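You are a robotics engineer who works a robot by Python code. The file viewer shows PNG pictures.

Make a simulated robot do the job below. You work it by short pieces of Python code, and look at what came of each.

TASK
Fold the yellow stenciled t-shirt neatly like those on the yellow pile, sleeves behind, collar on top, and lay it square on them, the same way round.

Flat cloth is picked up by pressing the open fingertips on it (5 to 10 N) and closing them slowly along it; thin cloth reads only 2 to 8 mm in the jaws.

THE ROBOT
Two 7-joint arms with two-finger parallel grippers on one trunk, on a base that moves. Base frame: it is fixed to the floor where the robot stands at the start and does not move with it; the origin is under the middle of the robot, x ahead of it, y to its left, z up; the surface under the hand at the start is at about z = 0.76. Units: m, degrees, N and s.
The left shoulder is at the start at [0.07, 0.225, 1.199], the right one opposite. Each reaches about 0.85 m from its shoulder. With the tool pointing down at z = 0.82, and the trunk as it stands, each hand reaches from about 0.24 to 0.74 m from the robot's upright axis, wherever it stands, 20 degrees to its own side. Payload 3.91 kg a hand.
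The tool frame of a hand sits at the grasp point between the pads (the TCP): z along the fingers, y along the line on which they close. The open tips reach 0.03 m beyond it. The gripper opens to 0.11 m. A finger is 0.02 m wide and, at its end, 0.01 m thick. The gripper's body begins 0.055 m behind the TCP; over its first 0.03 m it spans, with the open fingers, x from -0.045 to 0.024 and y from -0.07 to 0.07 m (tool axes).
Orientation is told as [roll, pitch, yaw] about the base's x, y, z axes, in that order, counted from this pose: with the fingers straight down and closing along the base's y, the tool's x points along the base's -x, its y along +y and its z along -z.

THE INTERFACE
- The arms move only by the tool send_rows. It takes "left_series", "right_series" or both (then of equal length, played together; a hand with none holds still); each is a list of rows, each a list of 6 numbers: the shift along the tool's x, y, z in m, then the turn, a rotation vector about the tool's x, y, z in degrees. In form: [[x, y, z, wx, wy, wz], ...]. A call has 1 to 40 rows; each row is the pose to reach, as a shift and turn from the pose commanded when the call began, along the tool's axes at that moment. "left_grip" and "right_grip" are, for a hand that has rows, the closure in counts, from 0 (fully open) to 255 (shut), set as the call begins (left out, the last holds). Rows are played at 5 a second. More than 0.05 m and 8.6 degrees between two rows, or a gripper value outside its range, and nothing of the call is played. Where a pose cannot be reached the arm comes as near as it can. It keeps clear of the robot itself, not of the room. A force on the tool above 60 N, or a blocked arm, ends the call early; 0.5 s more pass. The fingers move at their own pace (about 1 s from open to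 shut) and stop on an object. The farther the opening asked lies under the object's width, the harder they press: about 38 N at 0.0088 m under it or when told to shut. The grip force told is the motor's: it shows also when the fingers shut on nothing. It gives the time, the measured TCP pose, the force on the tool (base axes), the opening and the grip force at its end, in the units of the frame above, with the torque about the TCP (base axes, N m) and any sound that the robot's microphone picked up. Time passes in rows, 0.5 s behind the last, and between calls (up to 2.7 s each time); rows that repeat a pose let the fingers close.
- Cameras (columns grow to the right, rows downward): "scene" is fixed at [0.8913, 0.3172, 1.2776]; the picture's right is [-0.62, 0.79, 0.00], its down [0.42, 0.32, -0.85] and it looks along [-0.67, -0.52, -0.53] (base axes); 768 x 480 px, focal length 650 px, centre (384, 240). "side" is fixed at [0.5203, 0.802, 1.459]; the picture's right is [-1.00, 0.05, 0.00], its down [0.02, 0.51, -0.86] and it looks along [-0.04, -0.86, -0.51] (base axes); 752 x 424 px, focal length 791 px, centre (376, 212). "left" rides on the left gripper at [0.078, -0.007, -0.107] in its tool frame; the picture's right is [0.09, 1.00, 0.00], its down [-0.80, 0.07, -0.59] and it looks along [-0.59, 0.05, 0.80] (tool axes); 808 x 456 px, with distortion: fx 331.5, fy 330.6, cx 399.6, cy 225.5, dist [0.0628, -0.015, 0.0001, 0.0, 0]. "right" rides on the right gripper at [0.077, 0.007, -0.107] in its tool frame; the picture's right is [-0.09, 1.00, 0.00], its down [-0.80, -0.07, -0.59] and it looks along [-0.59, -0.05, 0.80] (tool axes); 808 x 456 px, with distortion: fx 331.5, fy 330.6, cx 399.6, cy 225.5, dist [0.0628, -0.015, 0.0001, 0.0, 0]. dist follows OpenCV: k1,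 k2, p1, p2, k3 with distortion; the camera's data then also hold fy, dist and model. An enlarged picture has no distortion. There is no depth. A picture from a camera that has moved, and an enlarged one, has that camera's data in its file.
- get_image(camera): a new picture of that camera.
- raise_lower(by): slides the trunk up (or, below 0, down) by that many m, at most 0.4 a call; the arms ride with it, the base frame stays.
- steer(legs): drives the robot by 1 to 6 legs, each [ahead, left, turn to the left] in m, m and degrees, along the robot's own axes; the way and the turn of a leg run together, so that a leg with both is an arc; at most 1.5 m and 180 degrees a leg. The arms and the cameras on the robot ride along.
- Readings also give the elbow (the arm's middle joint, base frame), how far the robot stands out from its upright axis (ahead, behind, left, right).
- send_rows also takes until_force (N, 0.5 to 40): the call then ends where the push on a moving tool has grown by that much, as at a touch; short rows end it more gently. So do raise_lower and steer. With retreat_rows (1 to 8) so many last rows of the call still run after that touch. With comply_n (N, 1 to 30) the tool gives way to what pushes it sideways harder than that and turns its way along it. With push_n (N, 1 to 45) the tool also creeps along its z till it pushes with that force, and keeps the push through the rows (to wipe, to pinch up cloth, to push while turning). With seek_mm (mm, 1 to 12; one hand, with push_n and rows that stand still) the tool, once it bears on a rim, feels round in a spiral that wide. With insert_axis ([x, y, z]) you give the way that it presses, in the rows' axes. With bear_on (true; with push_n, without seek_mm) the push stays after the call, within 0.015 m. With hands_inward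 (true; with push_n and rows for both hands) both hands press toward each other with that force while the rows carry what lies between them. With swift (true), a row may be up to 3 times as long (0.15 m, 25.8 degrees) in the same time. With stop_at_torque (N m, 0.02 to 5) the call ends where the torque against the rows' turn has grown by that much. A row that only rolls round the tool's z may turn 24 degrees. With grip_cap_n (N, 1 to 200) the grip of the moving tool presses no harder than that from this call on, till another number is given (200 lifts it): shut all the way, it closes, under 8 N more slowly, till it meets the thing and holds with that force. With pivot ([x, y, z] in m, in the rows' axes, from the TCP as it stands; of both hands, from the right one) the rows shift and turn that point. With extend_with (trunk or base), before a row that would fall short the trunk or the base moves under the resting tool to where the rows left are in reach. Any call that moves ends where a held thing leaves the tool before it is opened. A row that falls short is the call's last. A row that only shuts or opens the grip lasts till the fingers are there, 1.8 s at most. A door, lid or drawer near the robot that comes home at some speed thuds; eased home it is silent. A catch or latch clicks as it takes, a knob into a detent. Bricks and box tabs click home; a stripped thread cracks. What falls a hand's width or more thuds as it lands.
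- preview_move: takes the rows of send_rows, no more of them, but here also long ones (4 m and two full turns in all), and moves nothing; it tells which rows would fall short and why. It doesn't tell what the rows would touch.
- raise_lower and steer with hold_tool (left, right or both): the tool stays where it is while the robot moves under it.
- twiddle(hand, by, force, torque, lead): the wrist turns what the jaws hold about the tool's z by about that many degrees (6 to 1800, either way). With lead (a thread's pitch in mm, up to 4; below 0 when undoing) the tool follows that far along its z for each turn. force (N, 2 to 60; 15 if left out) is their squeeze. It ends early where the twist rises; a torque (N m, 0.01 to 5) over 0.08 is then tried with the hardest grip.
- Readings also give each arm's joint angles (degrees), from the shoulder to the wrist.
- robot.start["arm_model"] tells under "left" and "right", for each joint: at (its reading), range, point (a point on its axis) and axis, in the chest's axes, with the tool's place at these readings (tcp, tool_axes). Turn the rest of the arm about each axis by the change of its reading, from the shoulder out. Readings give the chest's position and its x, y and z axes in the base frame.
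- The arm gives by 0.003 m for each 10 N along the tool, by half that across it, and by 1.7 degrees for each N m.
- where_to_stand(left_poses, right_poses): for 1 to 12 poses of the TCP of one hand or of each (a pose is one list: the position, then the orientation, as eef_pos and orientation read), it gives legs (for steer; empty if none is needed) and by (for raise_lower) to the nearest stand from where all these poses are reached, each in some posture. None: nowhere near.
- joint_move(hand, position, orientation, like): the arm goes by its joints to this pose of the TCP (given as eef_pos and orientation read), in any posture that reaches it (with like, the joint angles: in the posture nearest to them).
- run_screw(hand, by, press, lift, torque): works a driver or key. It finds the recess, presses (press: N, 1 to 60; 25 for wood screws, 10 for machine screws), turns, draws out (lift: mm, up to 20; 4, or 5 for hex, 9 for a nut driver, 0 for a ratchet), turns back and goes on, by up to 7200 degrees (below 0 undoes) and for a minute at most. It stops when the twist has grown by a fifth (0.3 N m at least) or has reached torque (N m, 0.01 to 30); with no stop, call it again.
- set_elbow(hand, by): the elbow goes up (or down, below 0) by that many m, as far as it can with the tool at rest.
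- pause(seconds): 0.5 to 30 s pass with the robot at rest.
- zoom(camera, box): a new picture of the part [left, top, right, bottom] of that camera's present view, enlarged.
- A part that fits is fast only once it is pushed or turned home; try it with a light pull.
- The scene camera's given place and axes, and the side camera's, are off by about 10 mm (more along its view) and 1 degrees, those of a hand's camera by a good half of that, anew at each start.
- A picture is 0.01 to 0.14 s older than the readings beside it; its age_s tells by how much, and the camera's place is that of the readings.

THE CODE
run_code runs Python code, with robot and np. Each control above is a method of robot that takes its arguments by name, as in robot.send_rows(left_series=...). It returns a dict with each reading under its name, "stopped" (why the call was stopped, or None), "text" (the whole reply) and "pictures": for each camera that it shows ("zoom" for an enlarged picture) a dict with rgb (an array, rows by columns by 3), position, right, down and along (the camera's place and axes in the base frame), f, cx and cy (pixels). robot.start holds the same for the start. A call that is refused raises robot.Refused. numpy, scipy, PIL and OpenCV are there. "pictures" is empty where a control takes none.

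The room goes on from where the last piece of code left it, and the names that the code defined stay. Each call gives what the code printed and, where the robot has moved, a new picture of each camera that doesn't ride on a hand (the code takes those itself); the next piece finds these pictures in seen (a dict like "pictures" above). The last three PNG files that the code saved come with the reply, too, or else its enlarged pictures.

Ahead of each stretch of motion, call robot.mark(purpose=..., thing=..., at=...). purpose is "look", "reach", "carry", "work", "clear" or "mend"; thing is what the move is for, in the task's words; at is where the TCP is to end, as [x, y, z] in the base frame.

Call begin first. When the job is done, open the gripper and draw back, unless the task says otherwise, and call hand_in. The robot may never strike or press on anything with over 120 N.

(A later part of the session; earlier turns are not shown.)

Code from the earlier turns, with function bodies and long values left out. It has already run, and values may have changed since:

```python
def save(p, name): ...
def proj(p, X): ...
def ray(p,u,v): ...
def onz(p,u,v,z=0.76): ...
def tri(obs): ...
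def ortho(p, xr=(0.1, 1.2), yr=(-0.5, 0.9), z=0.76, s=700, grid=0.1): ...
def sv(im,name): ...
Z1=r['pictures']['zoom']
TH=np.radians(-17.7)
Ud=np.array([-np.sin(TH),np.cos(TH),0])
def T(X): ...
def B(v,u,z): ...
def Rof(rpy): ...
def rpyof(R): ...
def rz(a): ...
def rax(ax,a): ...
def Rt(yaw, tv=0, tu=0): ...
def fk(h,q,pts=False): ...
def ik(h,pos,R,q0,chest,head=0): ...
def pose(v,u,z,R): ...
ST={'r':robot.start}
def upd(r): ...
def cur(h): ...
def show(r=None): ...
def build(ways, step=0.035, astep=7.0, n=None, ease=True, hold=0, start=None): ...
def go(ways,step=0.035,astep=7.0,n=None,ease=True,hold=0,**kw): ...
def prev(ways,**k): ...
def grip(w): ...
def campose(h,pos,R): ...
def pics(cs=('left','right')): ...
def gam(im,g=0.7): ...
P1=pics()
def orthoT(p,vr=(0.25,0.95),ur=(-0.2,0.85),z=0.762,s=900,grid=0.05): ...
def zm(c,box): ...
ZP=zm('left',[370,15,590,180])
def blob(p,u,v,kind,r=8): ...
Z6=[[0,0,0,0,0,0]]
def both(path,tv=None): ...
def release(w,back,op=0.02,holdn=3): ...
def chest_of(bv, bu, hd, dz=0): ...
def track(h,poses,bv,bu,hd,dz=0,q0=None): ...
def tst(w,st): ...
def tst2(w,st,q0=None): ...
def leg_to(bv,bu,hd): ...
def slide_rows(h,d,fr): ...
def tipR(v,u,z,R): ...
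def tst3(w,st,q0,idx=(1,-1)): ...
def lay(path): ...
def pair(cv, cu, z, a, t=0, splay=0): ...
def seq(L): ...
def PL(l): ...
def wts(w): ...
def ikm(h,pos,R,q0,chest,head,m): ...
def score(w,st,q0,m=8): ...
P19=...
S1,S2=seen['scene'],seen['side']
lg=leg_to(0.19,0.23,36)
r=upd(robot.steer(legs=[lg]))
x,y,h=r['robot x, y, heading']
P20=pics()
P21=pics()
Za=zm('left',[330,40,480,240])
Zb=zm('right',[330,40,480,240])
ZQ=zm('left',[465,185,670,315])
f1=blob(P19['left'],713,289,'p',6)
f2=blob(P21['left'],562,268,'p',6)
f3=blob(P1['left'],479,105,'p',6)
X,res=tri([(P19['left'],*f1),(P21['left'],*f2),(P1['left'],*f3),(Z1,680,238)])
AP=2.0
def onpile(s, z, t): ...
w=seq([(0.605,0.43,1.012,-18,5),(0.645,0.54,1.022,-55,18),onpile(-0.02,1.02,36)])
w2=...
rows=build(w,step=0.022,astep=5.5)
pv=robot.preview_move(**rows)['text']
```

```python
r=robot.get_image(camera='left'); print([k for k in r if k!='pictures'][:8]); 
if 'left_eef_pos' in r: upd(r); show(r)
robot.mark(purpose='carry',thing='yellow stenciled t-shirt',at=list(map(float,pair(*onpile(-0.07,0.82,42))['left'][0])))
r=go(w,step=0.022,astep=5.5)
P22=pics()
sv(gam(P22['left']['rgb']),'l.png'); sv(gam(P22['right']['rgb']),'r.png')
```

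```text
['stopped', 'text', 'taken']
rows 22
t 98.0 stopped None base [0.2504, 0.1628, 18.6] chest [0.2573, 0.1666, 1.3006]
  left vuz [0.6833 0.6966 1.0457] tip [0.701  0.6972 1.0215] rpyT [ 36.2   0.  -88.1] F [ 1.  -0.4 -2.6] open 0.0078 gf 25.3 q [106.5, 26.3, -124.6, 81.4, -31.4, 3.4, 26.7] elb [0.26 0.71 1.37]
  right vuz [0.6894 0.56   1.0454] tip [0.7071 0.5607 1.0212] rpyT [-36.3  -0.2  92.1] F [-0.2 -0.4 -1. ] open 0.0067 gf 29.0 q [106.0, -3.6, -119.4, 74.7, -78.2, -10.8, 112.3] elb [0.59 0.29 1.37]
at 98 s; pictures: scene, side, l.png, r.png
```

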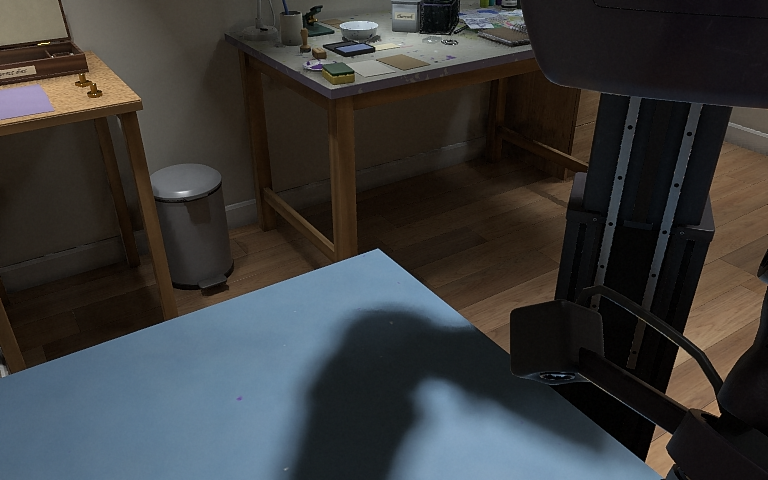

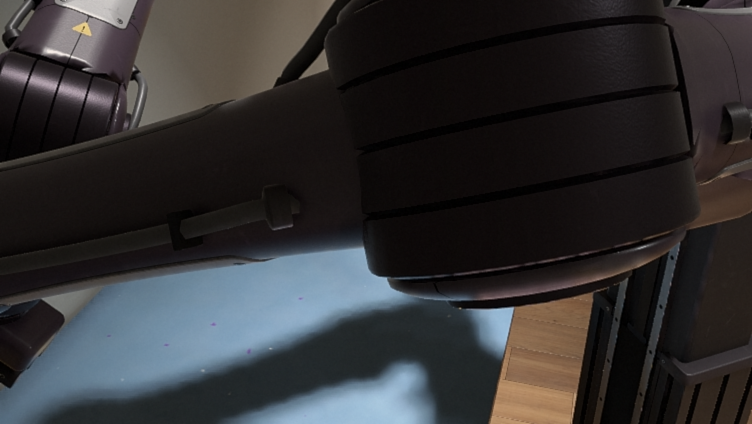

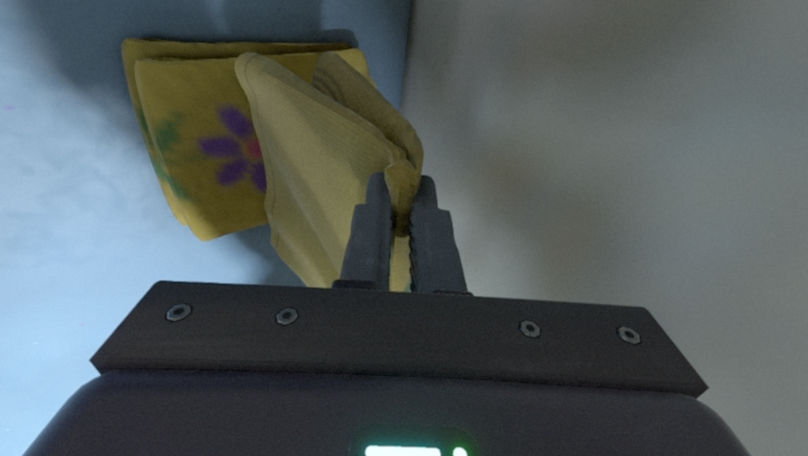

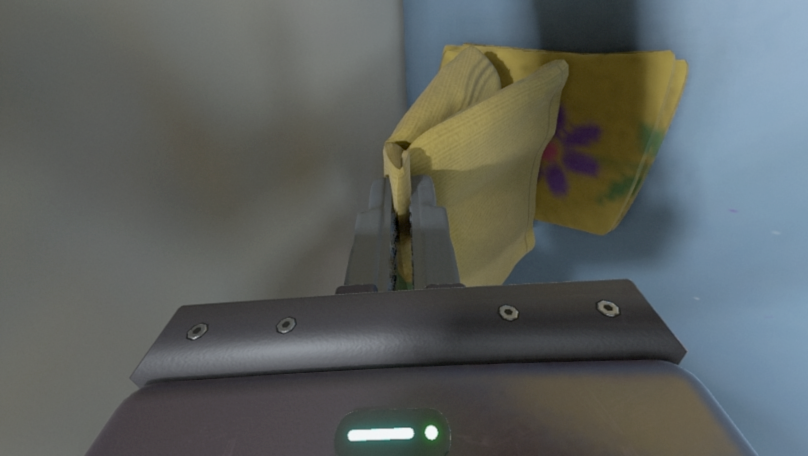

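```python
P23=pics()
Za=zm('left',[200,30,440,300]); Zb=zm('right',[370,30,610,300])
sv(gam(Za['rgb'],0.55),'z1.png'); sv(gam(Zb['rgb'],0.55),'z2.png')
L_,R_=P23['left'],P23['right']
for n,a,b in [('hem L',(238,64),(534,247)),('hem R',(272,243),(567,65)),('pile R near',(205,239),(672,53)),('pile L near',(138,62),(604,233))]:
    X,res=tri([(L_,*a),(R_,*b)]); print(n,T(X).round(3),res)
def onu(p,a,b,u):
    d=ray(p,a,b); t=(u-p['position']@Ud)/(d@Ud); return T(p['position']+t*d).round(3)
for z in [0.84,0.85,0.86,0.87]: print(z,T(onz(L_,330,53,z)).round(3),T(onz(R_,468,47,z)).round(3),T(onz(L_,238,64,z)).round(3),T(onz(R_,567,65,z)).round(3))
print('wall',T(onz(L_,404,80,0.76)).round(3),T(onz(R_,404,60,0.76)).round(3))
```

```text
hem L [0.677 0.713 0.851] [0.0021 0.0021]
hem R [0.685 0.546 0.849] [0.0003 0.0003]
pile R near [0.631 0.544 0.81 ] [0.0018 0.0018]
pile L near [0.624 0.704 0.806] [0.0001 0.0001]
0.84 [0.756 0.72  0.84 ] [0.766 0.539 0.84 ] [0.682 0.711 0.84 ] [0.686 0.548 0.84 ]
0.85 [0.751 0.721 0.85 ] [0.761 0.537 0.85 ] [0.679 0.713 0.85 ] [0.684 0.545 0.85 ]
0.86 [0.746 0.723 0.86 ] [0.756 0.535 0.86 ] [0.677 0.715 0.86 ] [0.682 0.543 0.86 ]
0.87 [0.741 0.725 0.87 ] [0.751 0.533 0.87 ] [0.674 0.717 0.87 ] [0.68  0.541 0.87 ]
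wall [0.902 0.675 0.76 ] [0.892 0.574 0.76 ]
at 98 s; pictures: z1.png, z2.png
```

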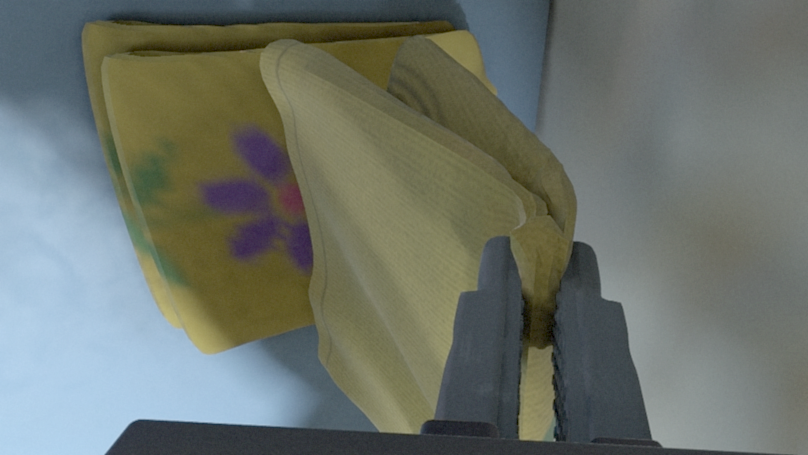

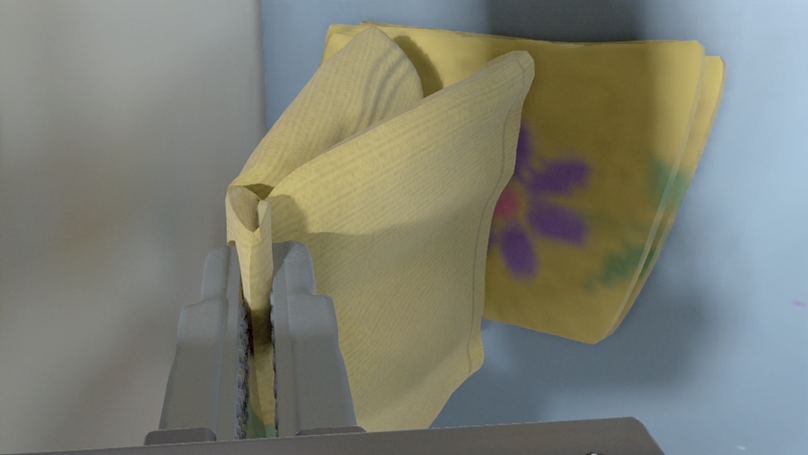

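```python
w=seq([onpile(0.05,1.008,39),onpile(0.103,0.985,44)])
rows=build(w,step=0.013); pv=robot.preview_move(**rows)['text']; print(len(rows['left_series']),pv)
if 'every row' in pv:
    r=go(w,step=0.013,hold=1)
    P24=pics()
    sv(gam(P24['left']['rgb'],0.6),'l.png'); sv(gam(P24['right']['rgb'],0.6),'r.png')
```

```text
12 every row is in reach
rows 13
t 101.9 stopped None base [0.2504, 0.1627, 18.6] chest [0.2583, 0.1661, 1.3008]
  left vuz [0.8055 0.7008 1.007 ] tip [0.8262 0.7016 0.9853] rpyT [ 43.7   0.1 -87.7] F [ 0.3 -1.7 -3. ] open 0.0078 gf 24.1 q [90.4, 5.2, -122.4, 43.2, -22.6, 10.8, 22.0] elb [0.35 0.64 1.29]
  right vuz [0.8096 0.5662 1.0059] tip [0.8302 0.567  0.9841] rpyT [-43.5   0.   92. ] F [ 0.5 -3.1  0.1] open 0.0067 gf 28.9 q [96.2, -3.1, -125.7, 53.6, -67.0, -18.0, 95.2] elb [0.6  0.3  1.32]
at 102 s; pictures: scene, side, l.png, r.png
```

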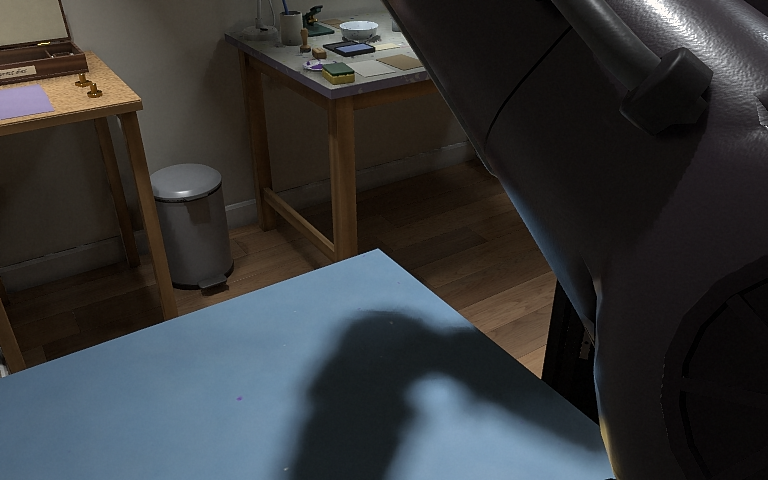

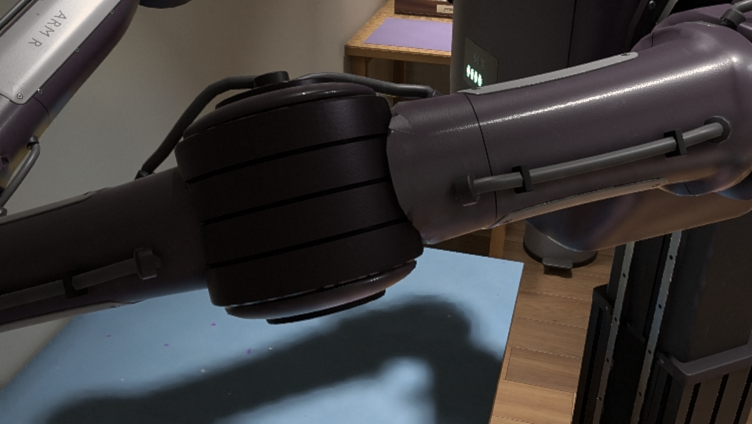

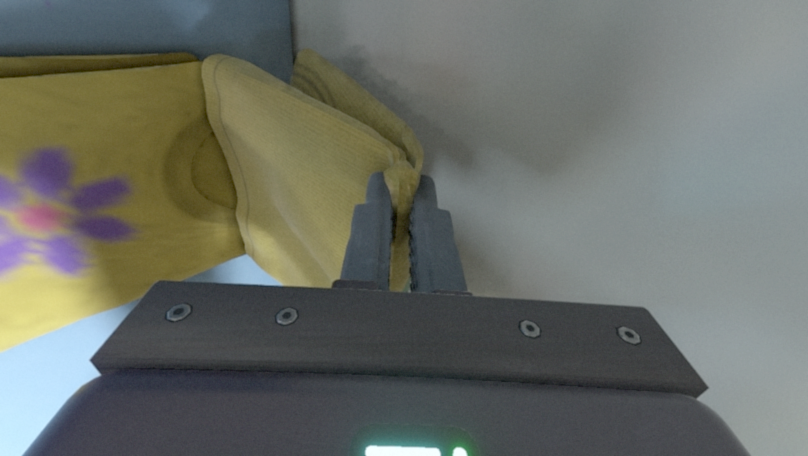

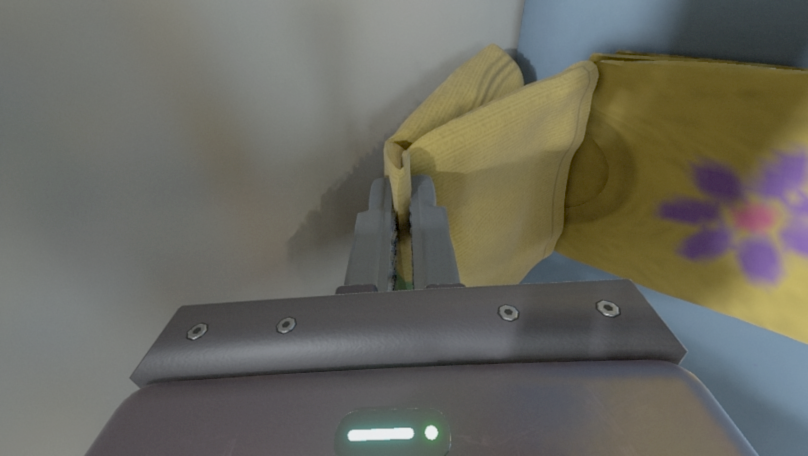

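```python
L_,R_=P24['left'],P24['right']
Za=zm('left',[140,30,400,290]); Zb=zm('right',[420,30,680,290])
sv(gam(Za['rgb'],0.5),'z1.png'); sv(gam(Zb['rgb'],0.5),'z2.png')
for n,a,b in [('hem L',(204,64),(555,250)),('hem R',(246,253),(597,68)),('flower',blob(L_,38,217,'p',12),blob(R_,755,216,'p',12))]:
    X,res=tri([(L_,*a),(R_,*b)]); print(n,T(X).round(3),res)
sv(np.hstack([gam(orthoT(p,(0.64,0.92),(0.50,0.76),z=0.798,s=1700,grid=0.02),0.55) for p in [L_,R_]]),'o.png')
```

```text
hem L [0.804 0.717 0.806] [0.0027 0.0027]
hem R [0.808 0.552 0.813] [0.0006 0.0006]
flower [0.696 0.63  0.805] [0.0007 0.0007]
at 103 s; pictures: z1.png, z2.png, o.png
```

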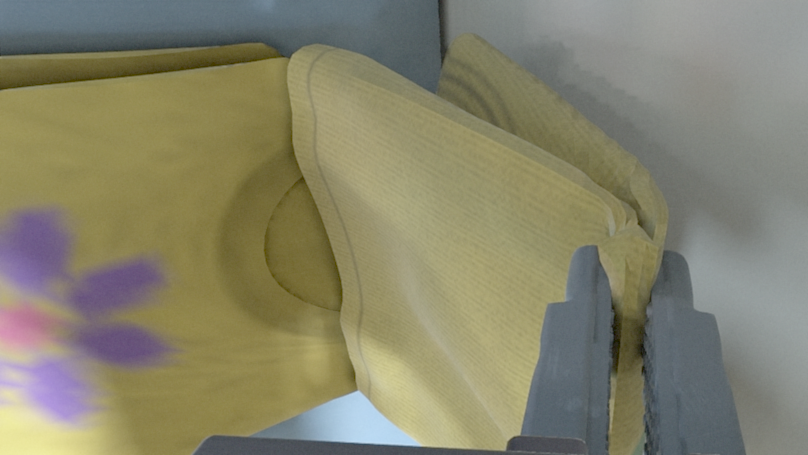

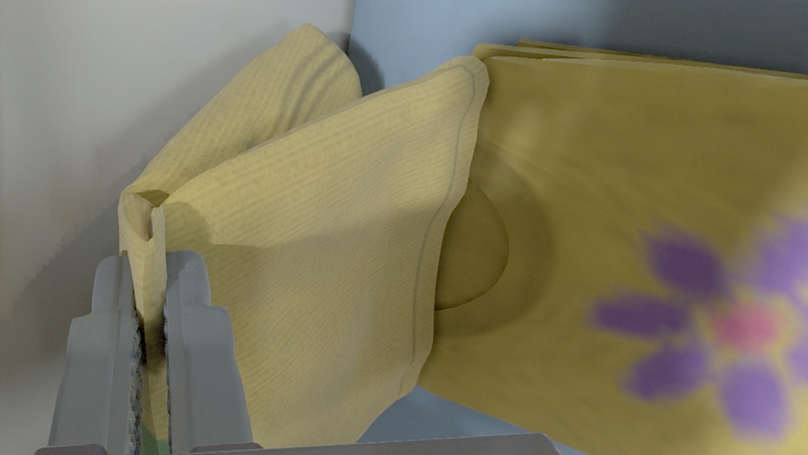

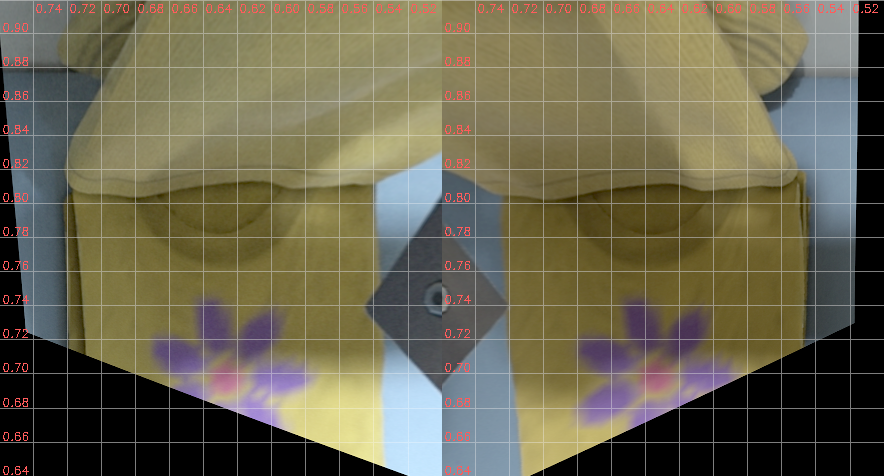

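```python
def vz(v,z,t): return onpile(v-0.725,z,t)
w=seq([vz(0.821,0.974,43),vz(0.795,0.969,41),vz(0.752,0.956,40),vz(0.712,0.928,42)])
rows=build(w,step=0.012); pv=robot.preview_move(**rows)['text']; print(len(rows['left_series']),pv)
prev({h:w[h]+seq([vz(0.675,0.88,47),vz(0.652,0.822,52)])[h] for h in w},step=0.02)
if 'every row' in pv:
    r=go(w,step=0.012)
    P25=pics()
    sv(gam(P25['left']['rgb'],0.55),'l.png'); sv(gam(P25['right']['rgb'],0.55),'r.png')
```

```text
14 every row is in reach
16 rows: every row is in reach
rows 14
t 106.5 stopped None base [0.2504, 0.1628, 18.6] chest [0.2573, 0.1667, 1.3006]
  left vuz [0.6903 0.6965 0.9502] tip [0.7105 0.697  0.928 ] rpyT [ 42.2  -0.1 -88.3] F [ 1.6 -1.9 -2.5] open 0.0078 gf 24.7 q [91.1, 26.3, -123.1, 75.5, -18.1, -4.5, 18.1] elb [0.26 0.71 1.3 ]
  right vuz [0.6936 0.5626 0.9504] tip [0.7138 0.5633 0.9282] rpyT [-42.4   0.1  92. ] F [ 1.2  0.4 -1.3] open 0.0067 gf 29.2 q [91.3, -8.3, -123.0, 64.4, -75.3, -25.1, 112.3] elb [0.58 0.32 1.3 ]
at 107 s; pictures: scene, side, l.png, r.png
```

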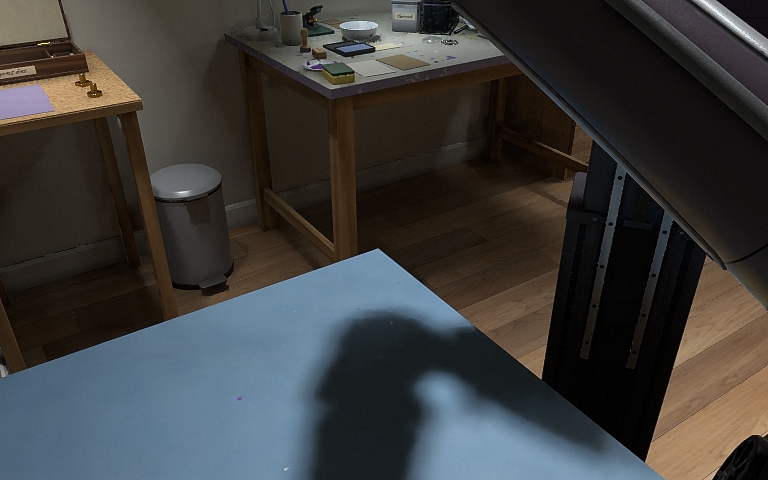

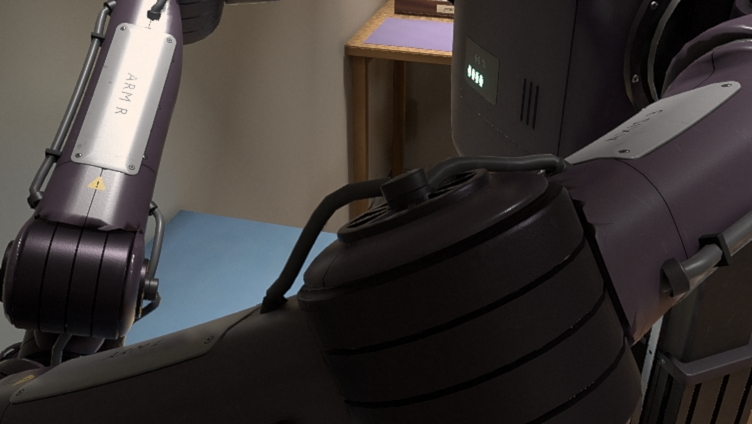

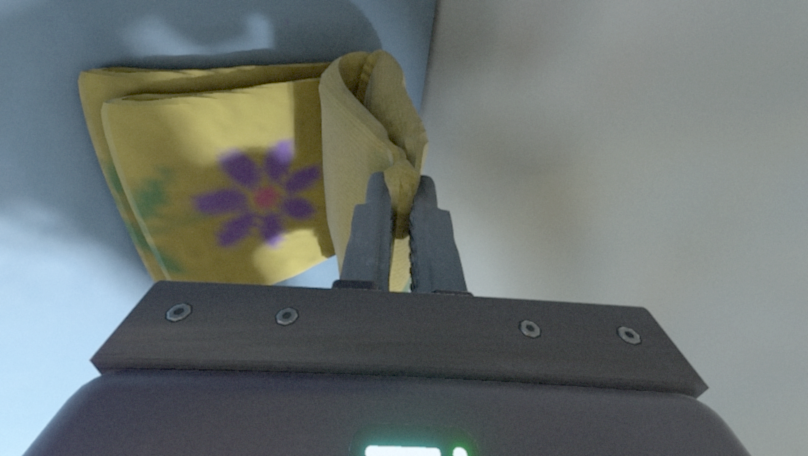

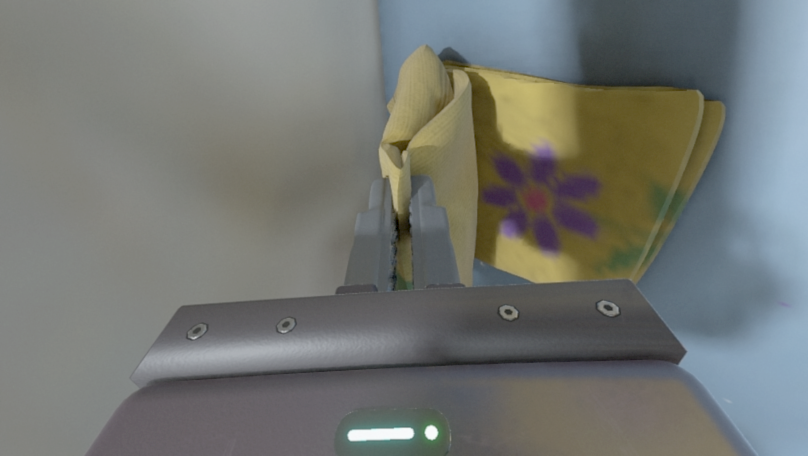

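```python
L_,R_=P25['left'],P25['right']
Za=zm('left',[270,30,480,210]); Zb=zm('right',[340,30,550,210])
sv(gam(Za['rgb'],0.5),'z1.png'); sv(gam(Zb['rgb'],0.5),'z2.png')
sv(np.hstack([gam(orthoT(p,(0.58,0.92),(0.50,0.76),z=0.803,s=1700,grid=0.02),0.55) for p in [L_,R_]]),'o.png')
```

```text
at 107 s; pictures: z1.png, z2.png, o.png
```

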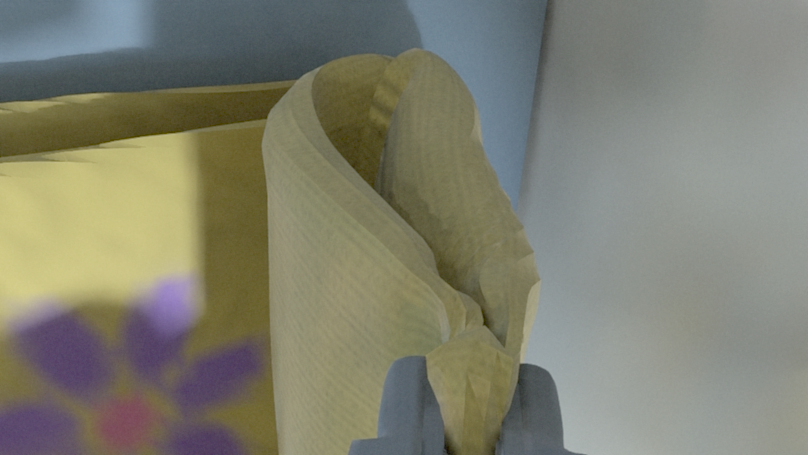

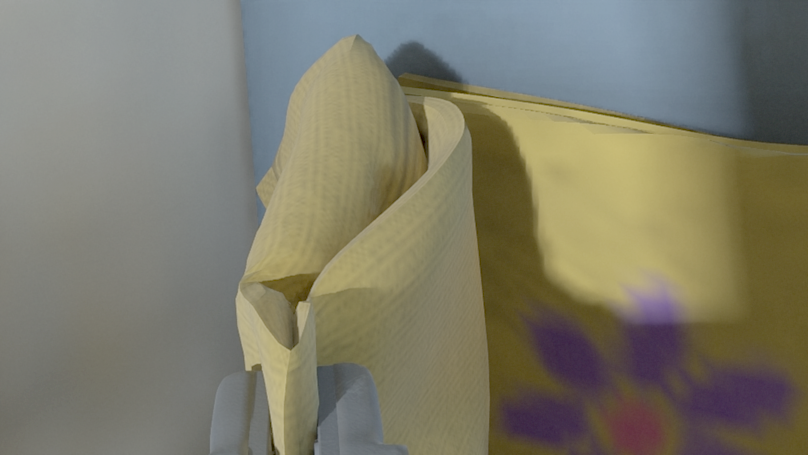

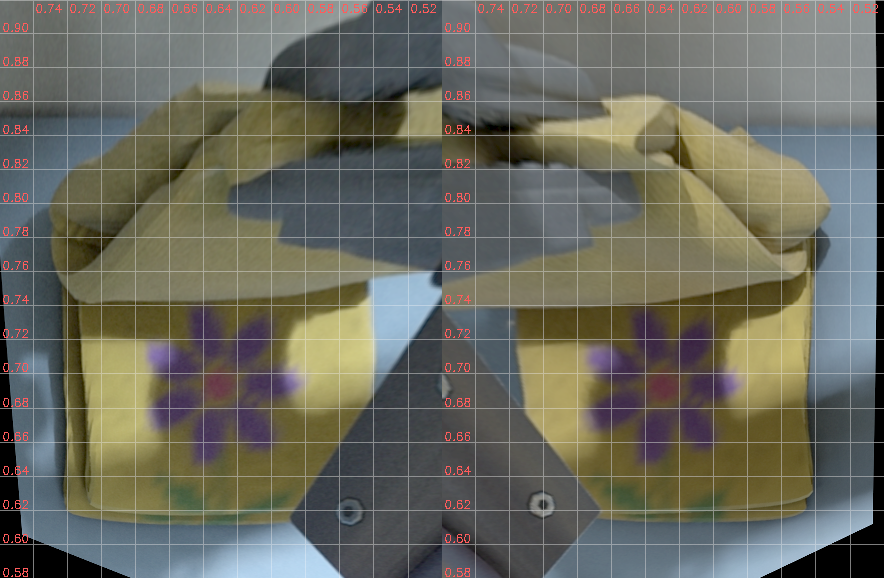

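```python
w=seq([vz(0.755,0.963,43),vz(0.805,0.993,47),vz(0.858,0.992,52)])
rows=build(w,step=0.014); pv=robot.preview_move(**rows)['text']; print(len(rows['left_series']),pv)
LAY=[vz(0.852,0.972,50),vz(0.812,0.963,46),vz(0.775,0.944,44),vz(0.748,0.921,44),vz(0.705,0.877,46),vz(0.675,0.845,49),vz(0.652,0.823,52)]
prev({h:w[h]+seq(LAY)[h] for h in w},step=0.02)
if 'every row' in pv:
    robot.mark(purpose='mend',thing='yellow stenciled t-shirt',at=list(map(float,w['left'][-1][0])))
    r=go(w,step=0.014,hold=1)
    P26=pics(); L_,R_=P26['left'],P26['right']
    sv(gam(L_['rgb'],0.55),'l.png'); sv(gam(R_['rgb'],0.55),'r.png')
    sv(np.hstack([gam(orthoT(p,(0.68,0.94),(0.50,0.76),z=0.803,s=1700,grid=0.02),0.55) for p in [L_,R_]]),'o.png')
```

```text
14 every row is in reach
26 rows: every row is in reach
rows 15
t 110.8 stopped None base [0.2504, 0.1627, 18.6] chest [0.2583, 0.1663, 1.302]
  left vuz [0.8311 0.703  1.0104] tip [0.8547 0.7039 0.9919] rpyT [ 52.    0.3 -87.9] F [ 1.7 -1.3 -2.2] open 0.0075 gf 24.2 q [84.9, 4.1, -116.7, 37.3, -16.0, 8.0, 15.8] elb [0.35 0.64 1.27]
  right vuz [0.8372 0.5673 1.0097] tip [0.8608 0.5682 0.9912] rpyT [-52.   -0.1  92.1] F [ 1.7  0.1 -1. ] open 0.0067 gf 29.2 q [92.6, -3.1, -124.3, 49.4, -65.4, -28.5, 91.9] elb [0.6 0.3 1.3]
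at 111 s; pictures: scene, side, l.png, r.png, o.png
```

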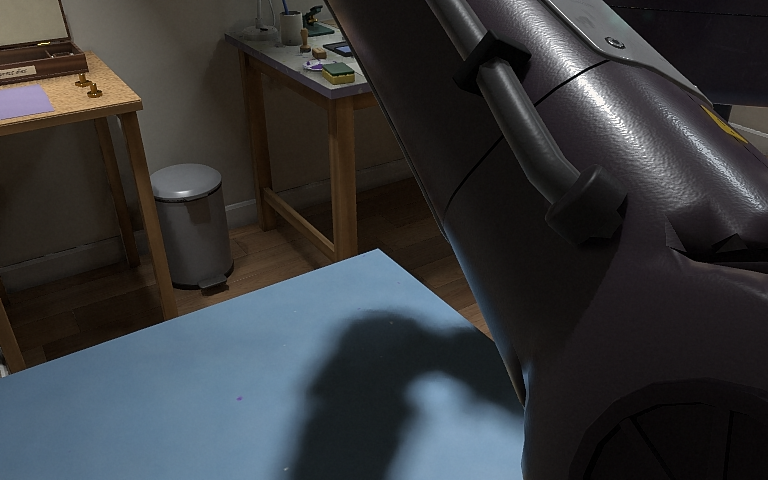

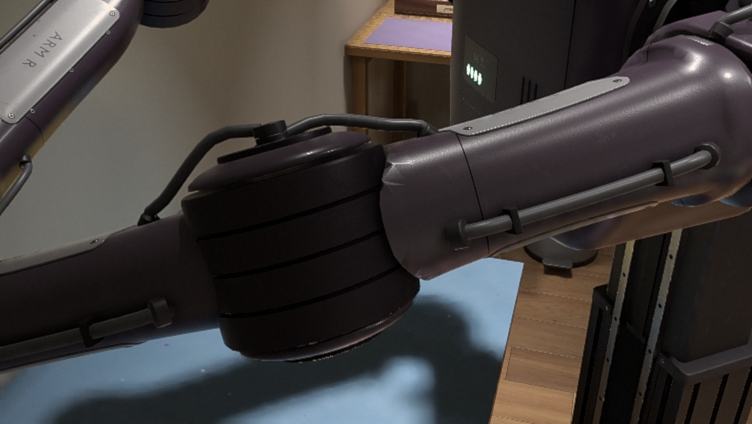

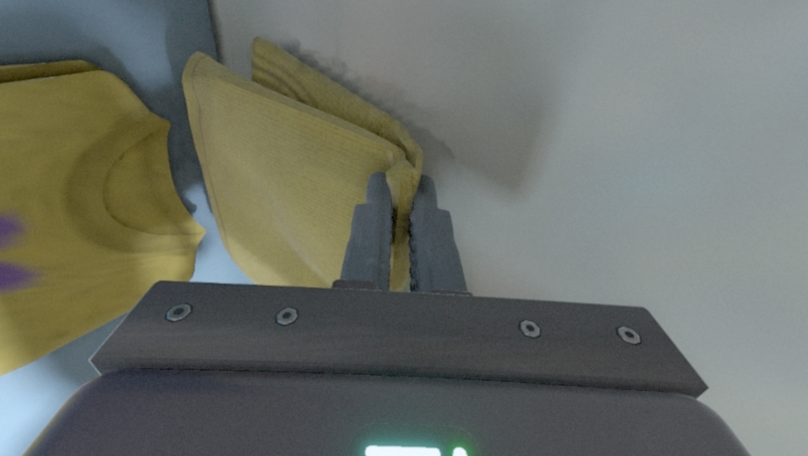

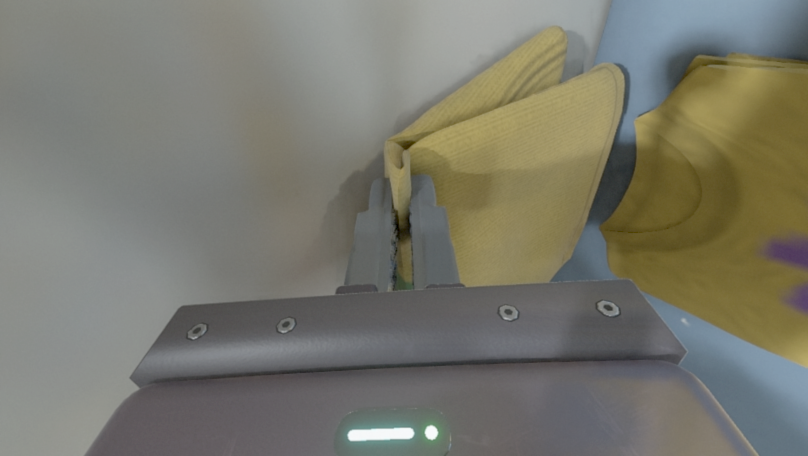

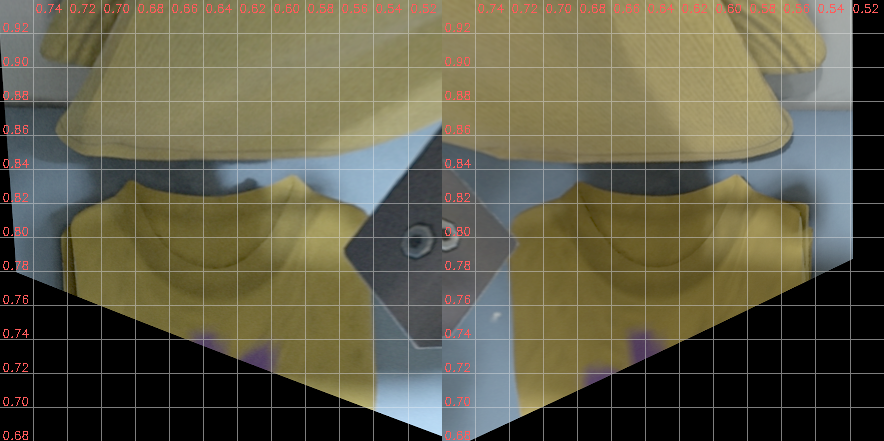

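```python
def vz(v,z,t,du=-0.003):
    a=onpile(v-0.725,z,t); return (a[0],a[1]+du,a[2],a[3],a[4])
LAY=[vz(0.849,0.975,50),vz(0.822,0.967,47),vz(0.783,0.951,44),vz(0.746,0.923,44),vz(0.706,0.879,46),vz(0.677,0.847,49),vz(0.659,0.829,52)]
w=seq(LAY)
rows=build(w,step=0.013); pv=robot.preview_move(**rows)['text']; print(len(rows['left_series']),pv)
if 'every row' in pv:
    robot.mark(purpose='carry',thing='yellow stenciled t-shirt',at=list(map(float,w['left'][-1][0])))
    r=go(w,step=0.013)
    P27=pics(); L_,R_=P27['left'],P27['right']
    sv(gam(L_['rgb'],0.6),'l.png'); sv(gam(R_['rgb'],0.6),'r.png')
    sv(np.hstack([gam(orthoT(p,(0.56,0.92),(0.50,0.76),z=0.812,s=1700,grid=0.02),0.6) for p in [L_,R_]]),'o.png')
```

```text
25 every row is in reach
rows 25
t 118.0 stopped None base [0.2504, 0.1628, 18.6] chest [0.2564, 0.1671, 1.3001]
  left vuz [0.6333 0.6912 0.8472] tip [0.6569 0.6919 0.8286] rpyT [ 51.8  -0.4 -87.9] F [ 1.6 -2.  -3.5] open 0.0075 gf 24.2 q [73.9, 32.5, -124.9, 75.6, 7.1, -11.2, 4.7] elb [0.22 0.72 1.22]
  right vuz [0.637  0.558  0.8479] tip [0.6605 0.5587 0.8293] rpyT [-51.6  -0.1  91.7] F [ 1.5  0.7 -1.6] open 0.0067 gf 28.9 q [66.8, -15.2, -115.9, 46.9, -75.5, -54.3, 109.0] elb [0.53 0.32 1.18]
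at 118 s; pictures: scene, side, l.png, r.png, o.png
```

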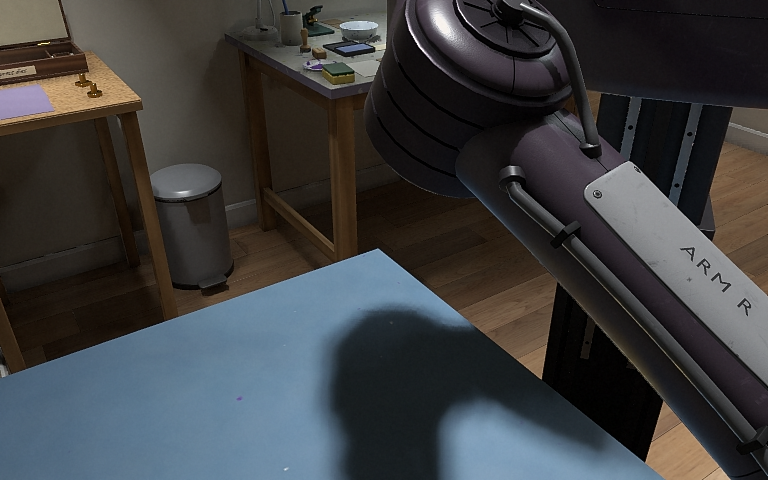

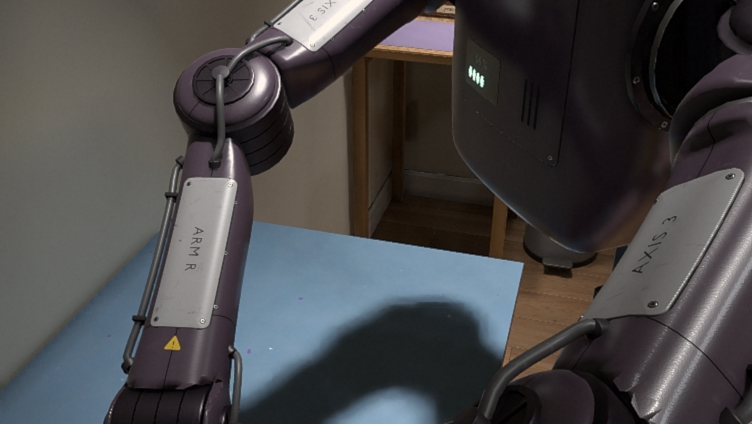

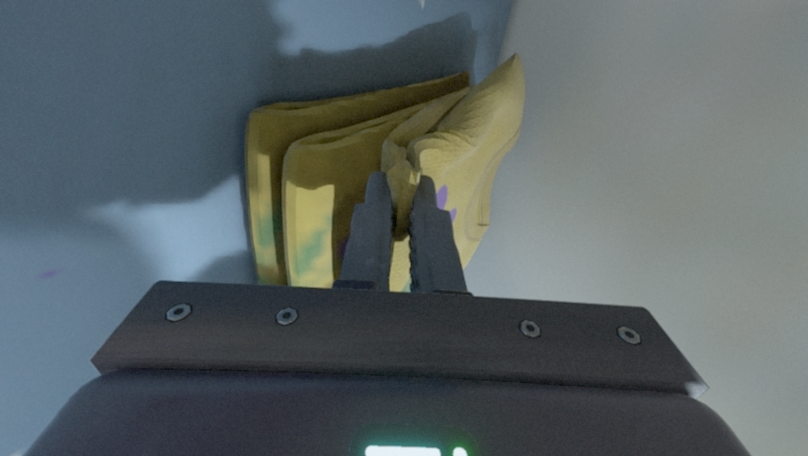

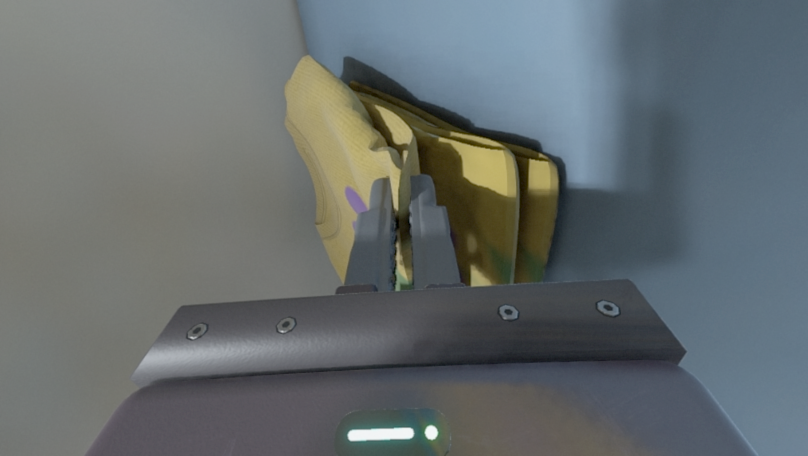

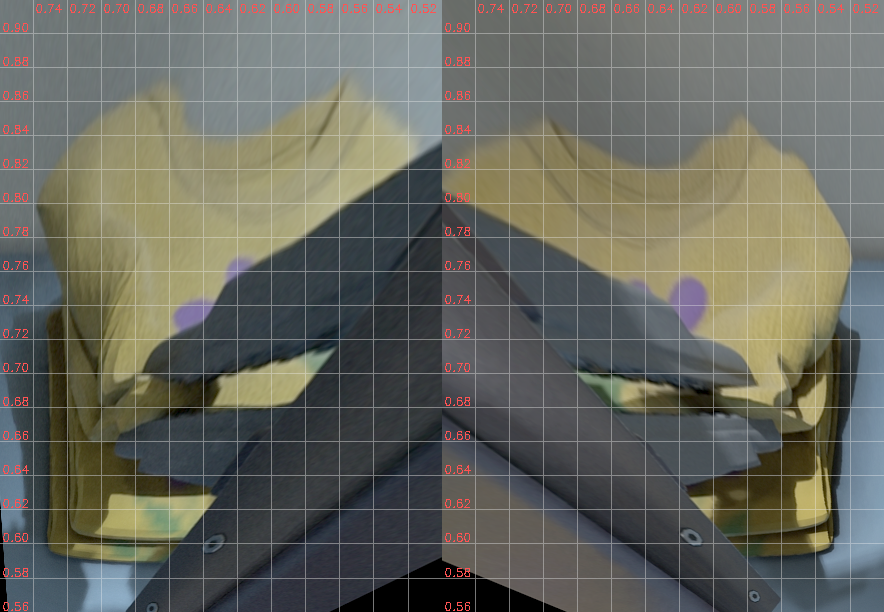

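```python
Za=zm('left',[230,40,560,280]); Zb=zm('right',[260,40,590,280])
sv(gam(Za['rgb'],0.55),'z1.png'); sv(gam(Zb['rgb'],0.55),'z2.png')
Zc=zm('left',[440,40,560,260]); Zd=zm('right',[260,40,380,260]); sv(np.hstack([gam(Zc['rgb'],0.55)[:,230:580],gam(Zd['rgb'],0.55)[:,230:580]]),'z3.png')
print([{k:Z[k] for k in ('f','cx','cy')} for Z in (Za,Zb,Zc,Zd)])
```

```text
[{'f': 636.1, 'cx': 412.4, 'cy': 350.6}, {'f': 636.1, 'cx': 357.1, 'cy': 350.6}, {'f': 695.0, 'cx': 196.5, 'cy': 382.9}, {'f': 694.5, 'cx': 568.7, 'cy': 382.7}]
at 118 s; pictures: z1.png, z2.png, z3.png
```

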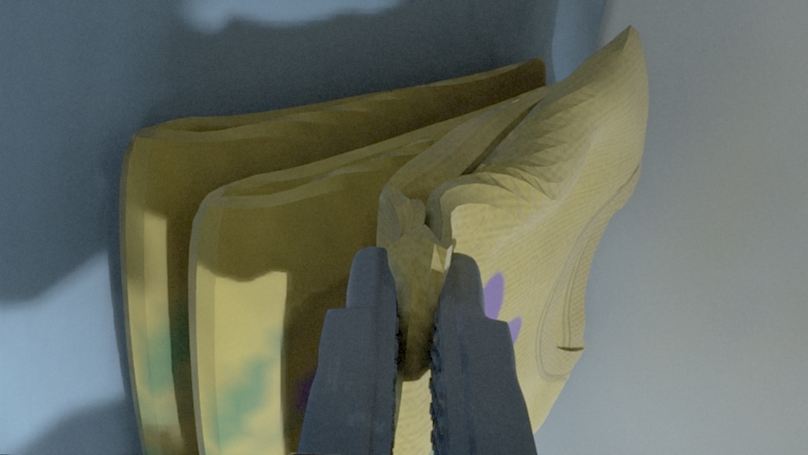

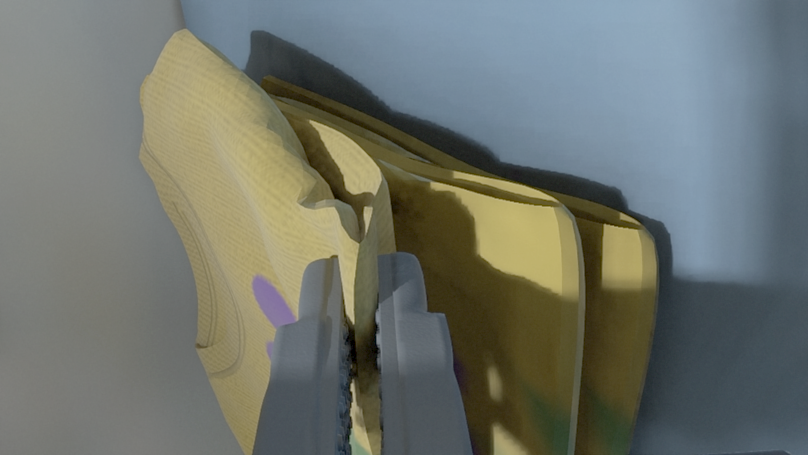

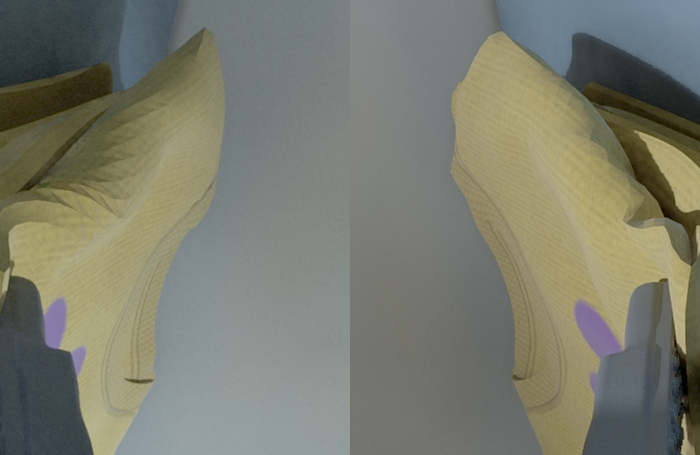

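```python
for n,a,b in [('neck L',(636,180),(196,346)),('neck R',(584,349),(139,153))]:
    X,res=tri([(Za,*a),(Zb,*b)]); print(n,T(X).round(3),res)
for z in [0.79,0.80,0.805]:
    print(z,'L',[T(onz(Za,*q,z)).round(3)[:2].tolist() for q in [(192,230),(192,350),(200,440)]],'R',[T(onz(Zb,*q,z)).round(3)[:2].tolist() for q in [(582,240),(585,330),(578,440)]])
print('lower',[T(onz(Za,*q,0.77)).round(3)[:2].tolist() for q in [(122,170),(122,300),(135,440)]],[T(onz(Zb,*q,0.77)).round(3)[:2].tolist() for q in [(657,250),(655,330),(636,440)]])
for z in [0.82,0.83,0.84]: print('shoulders',z,T(onz(Za,632,27,z)).round(3),T(onz(Zb,184,30,z)).round(3))
print('cams',T(Za['position']),T(Zb['position']))
```

```text
neck L [0.824 0.677 0.822] [0.0027 0.0027]
neck R [0.838 0.577 0.819] [0.0034 0.0034]
0.79 L [[0.621, 0.699], [0.618, 0.667], [0.617, 0.636]] R [[0.625, 0.552], [0.62, 0.575], [0.616, 0.61]]
0.8 L [[0.614, 0.705], [0.611, 0.675], [0.611, 0.647]] R [[0.619, 0.545], [0.614, 0.567], [0.61, 0.599]]
0.805 L [[0.611, 0.708], [0.608, 0.68], [0.608, 0.653]] R [[0.615, 0.542], [0.611, 0.562], [0.608, 0.594]]
lower [[0.617, 0.708], [0.612, 0.675], [0.609, 0.628]] [[0.617, 0.559], [0.612, 0.581], [0.609, 0.619]]
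shoulders 0.82 [0.78 0.74 0.82] [0.75  0.516 0.82 ]
shoulders 0.83 [0.752 0.743 0.83 ] [0.728 0.512 0.83 ]
shoulders 0.84 [0.725 0.746 0.84 ] [0.705 0.507 0.84 ]
cams [0.54106345 0.76554074 0.9071    ] [0.5511676  0.47831594 0.9081    ]
at 118 s; pictures: none, as the robot has not moved
```

```python
w=seq([vz(0.649,0.824,54,-0.002)])
wr=seq([vz(0.649,0.824,54,-0.002),vz(0.62,0.84,52,-0.002),vz(0.595,0.875,42,-0.002)])
rows=build(wr,step=0.013); pv=robot.preview_move(**rows)['text']; print(pv)
if 'every row' in pv:
    r=go(w,n=3)
    robot.mark(purpose='clear',thing='yellow stenciled t-shirt',at=list(map(float,wr['left'][-1][0])))
    rows=build({h:wr[h][1:] for h in wr},step=0.013)
    rows={k:Z6*3+v for k,v in rows.items()}
    r=upd(robot.send_rows(**rows,left_grip=grip(0.022),right_grip=grip(0.022))); show(r)
    P28=pics(); L_,R_=P28['left'],P28['right']
    sv(gam(L_['rgb'],0.6),'l.png'); sv(gam(R_['rgb'],0.6),'r.png')
    sv(np.hstack([gam(orthoT(p,(0.56,0.92),(0.50,0.76),z=0.818,s=1700,grid=0.02),0.6) for p in [L_,R_]]),'o.png')
```

```text
Traceback (most recent call last):
  File "code54", line 2, in <module>
    w=seq([vz(0.649,0.824,54,-0.002)])
  File "code33", line 9, in seq
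    o=[pair(*a) for a in L]; return {h:[x[h] for x in o] for h in ['left','right']}
       ~~~~^^^^
  File "code33", line 6, in pair
    Ra=rz(a); R=Ra@rax(Vd,t)@rax(Ud,s*splay)@Rt(y); tip=B(cv,cu,z)+Ra@(s*hw*Vd); out[h]=(tip-0.03*R[:,2],R)
  File "code7", line 7, in rz
    def rz(a): return Rot.from_rotvec(np.radians(a)*Zd).as_matrix()
                                      ~~~~~~~~~~~~~^~~
TypeError: unsupported operand type(s) for *: 'float' and 'dict'
at 118 s; pictures: none, as the robot has not moved
```

```python
Zd=np.array([0,0,1.])
w=seq([vz(0.649,0.824,54,-0.002)])
wr=seq([vz(0.649,0.824,54,-0.002),vz(0.62,0.84,52,-0.002),vz(0.595,0.875,42,-0.002)])
print([T(x[0]).round(3) for x in wr['left']])
rows=build(wr,step=0.013); pv=robot.preview_move(**rows)['text']; print(pv)
if 'every row' in pv:
    r=go(w,n=3)
    robot.mark(purpose='clear',thing='yellow stenciled t-shirt',at=list(map(float,wr['left'][-1][0])))
    rows=build({h:wr[h][1:] for h in wr},step=0.013)
    rows={k:Z6*3+v for k,v in rows.items()}
    r=upd(robot.send_rows(**rows,left_grip=grip(0.022),right_grip=grip(0.022))); show(r)
    P28=pics(); L_,R_=P28['left'],P28['right']
    sv(gam(L_['rgb'],0.6),'l.png'); sv(gam(R_['rgb'],0.6),'r.png')
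    sv(np.hstack([gam(orthoT(p,(0.56,0.92),(0.50,0.76),z=0.818,s=1700,grid=0.02),0.6) for p in [L_,R_]]),'o.png')
```

```text
[array([0.622, 0.693, 0.842]), array([0.594, 0.692, 0.858]), array([0.573, 0.691, 0.897])]
every row is in reach
rows 3
t 119.5 stopped None base [0.2504, 0.1627, 18.6] chest [0.2563, 0.1671, 1.3004]
  left vuz [0.6225 0.6931 0.8414] tip [0.6469 0.694  0.8239] rpyT [ 54.2   0.1 -87.9] F [ 0.7 -1.9 -2.6] open 0.0075 gf 24.5 q [71.0, 34.4, -123.8, 76.1, 11.3, -11.4, 0.9] elb [0.21 0.72 1.21]
  right vuz [0.6274 0.558  0.8418] tip [0.6517 0.5587 0.8243] rpyT [-54.2   0.1  91.9] F [ 1.9 -1.  -1.8] open 0.0067 gf 29.2 q [62.7, -15.6, -111.9, 44.4, -74.8, -62.5, 106.1] elb [0.52 0.32 1.16]
t 122.9 stopped None base [0.2505, 0.1627, 18.6] chest [0.2559, 0.1672, 1.3009]
  left vuz [0.5729 0.6915 0.8973] tip [0.5929 0.6921 0.875 ] rpyT [ 41.9   0.  -88.2] F [-0.1 -1.7 -2.7] open 0.0215 gf 0.1 q [82.0, 45.9, -119.6, 94.3, -12.6, -14.6, 3.8] elb [0.17 0.75 1.26]
  right vuz [0.5782 0.5563 0.8969] tip [0.5982 0.5571 0.8746] rpyT [-41.9   0.1  92.3] F [ 0.6 -0.9  0.2] open 0.0215 gf 0.2 q [40.6, -6.5, -59.2, 64.6, -83.2, -101.1, 81.2] elb [0.51 0.25 1.08]
at 123 s; pictures: scene, side, l.png, r.png, o.png
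```

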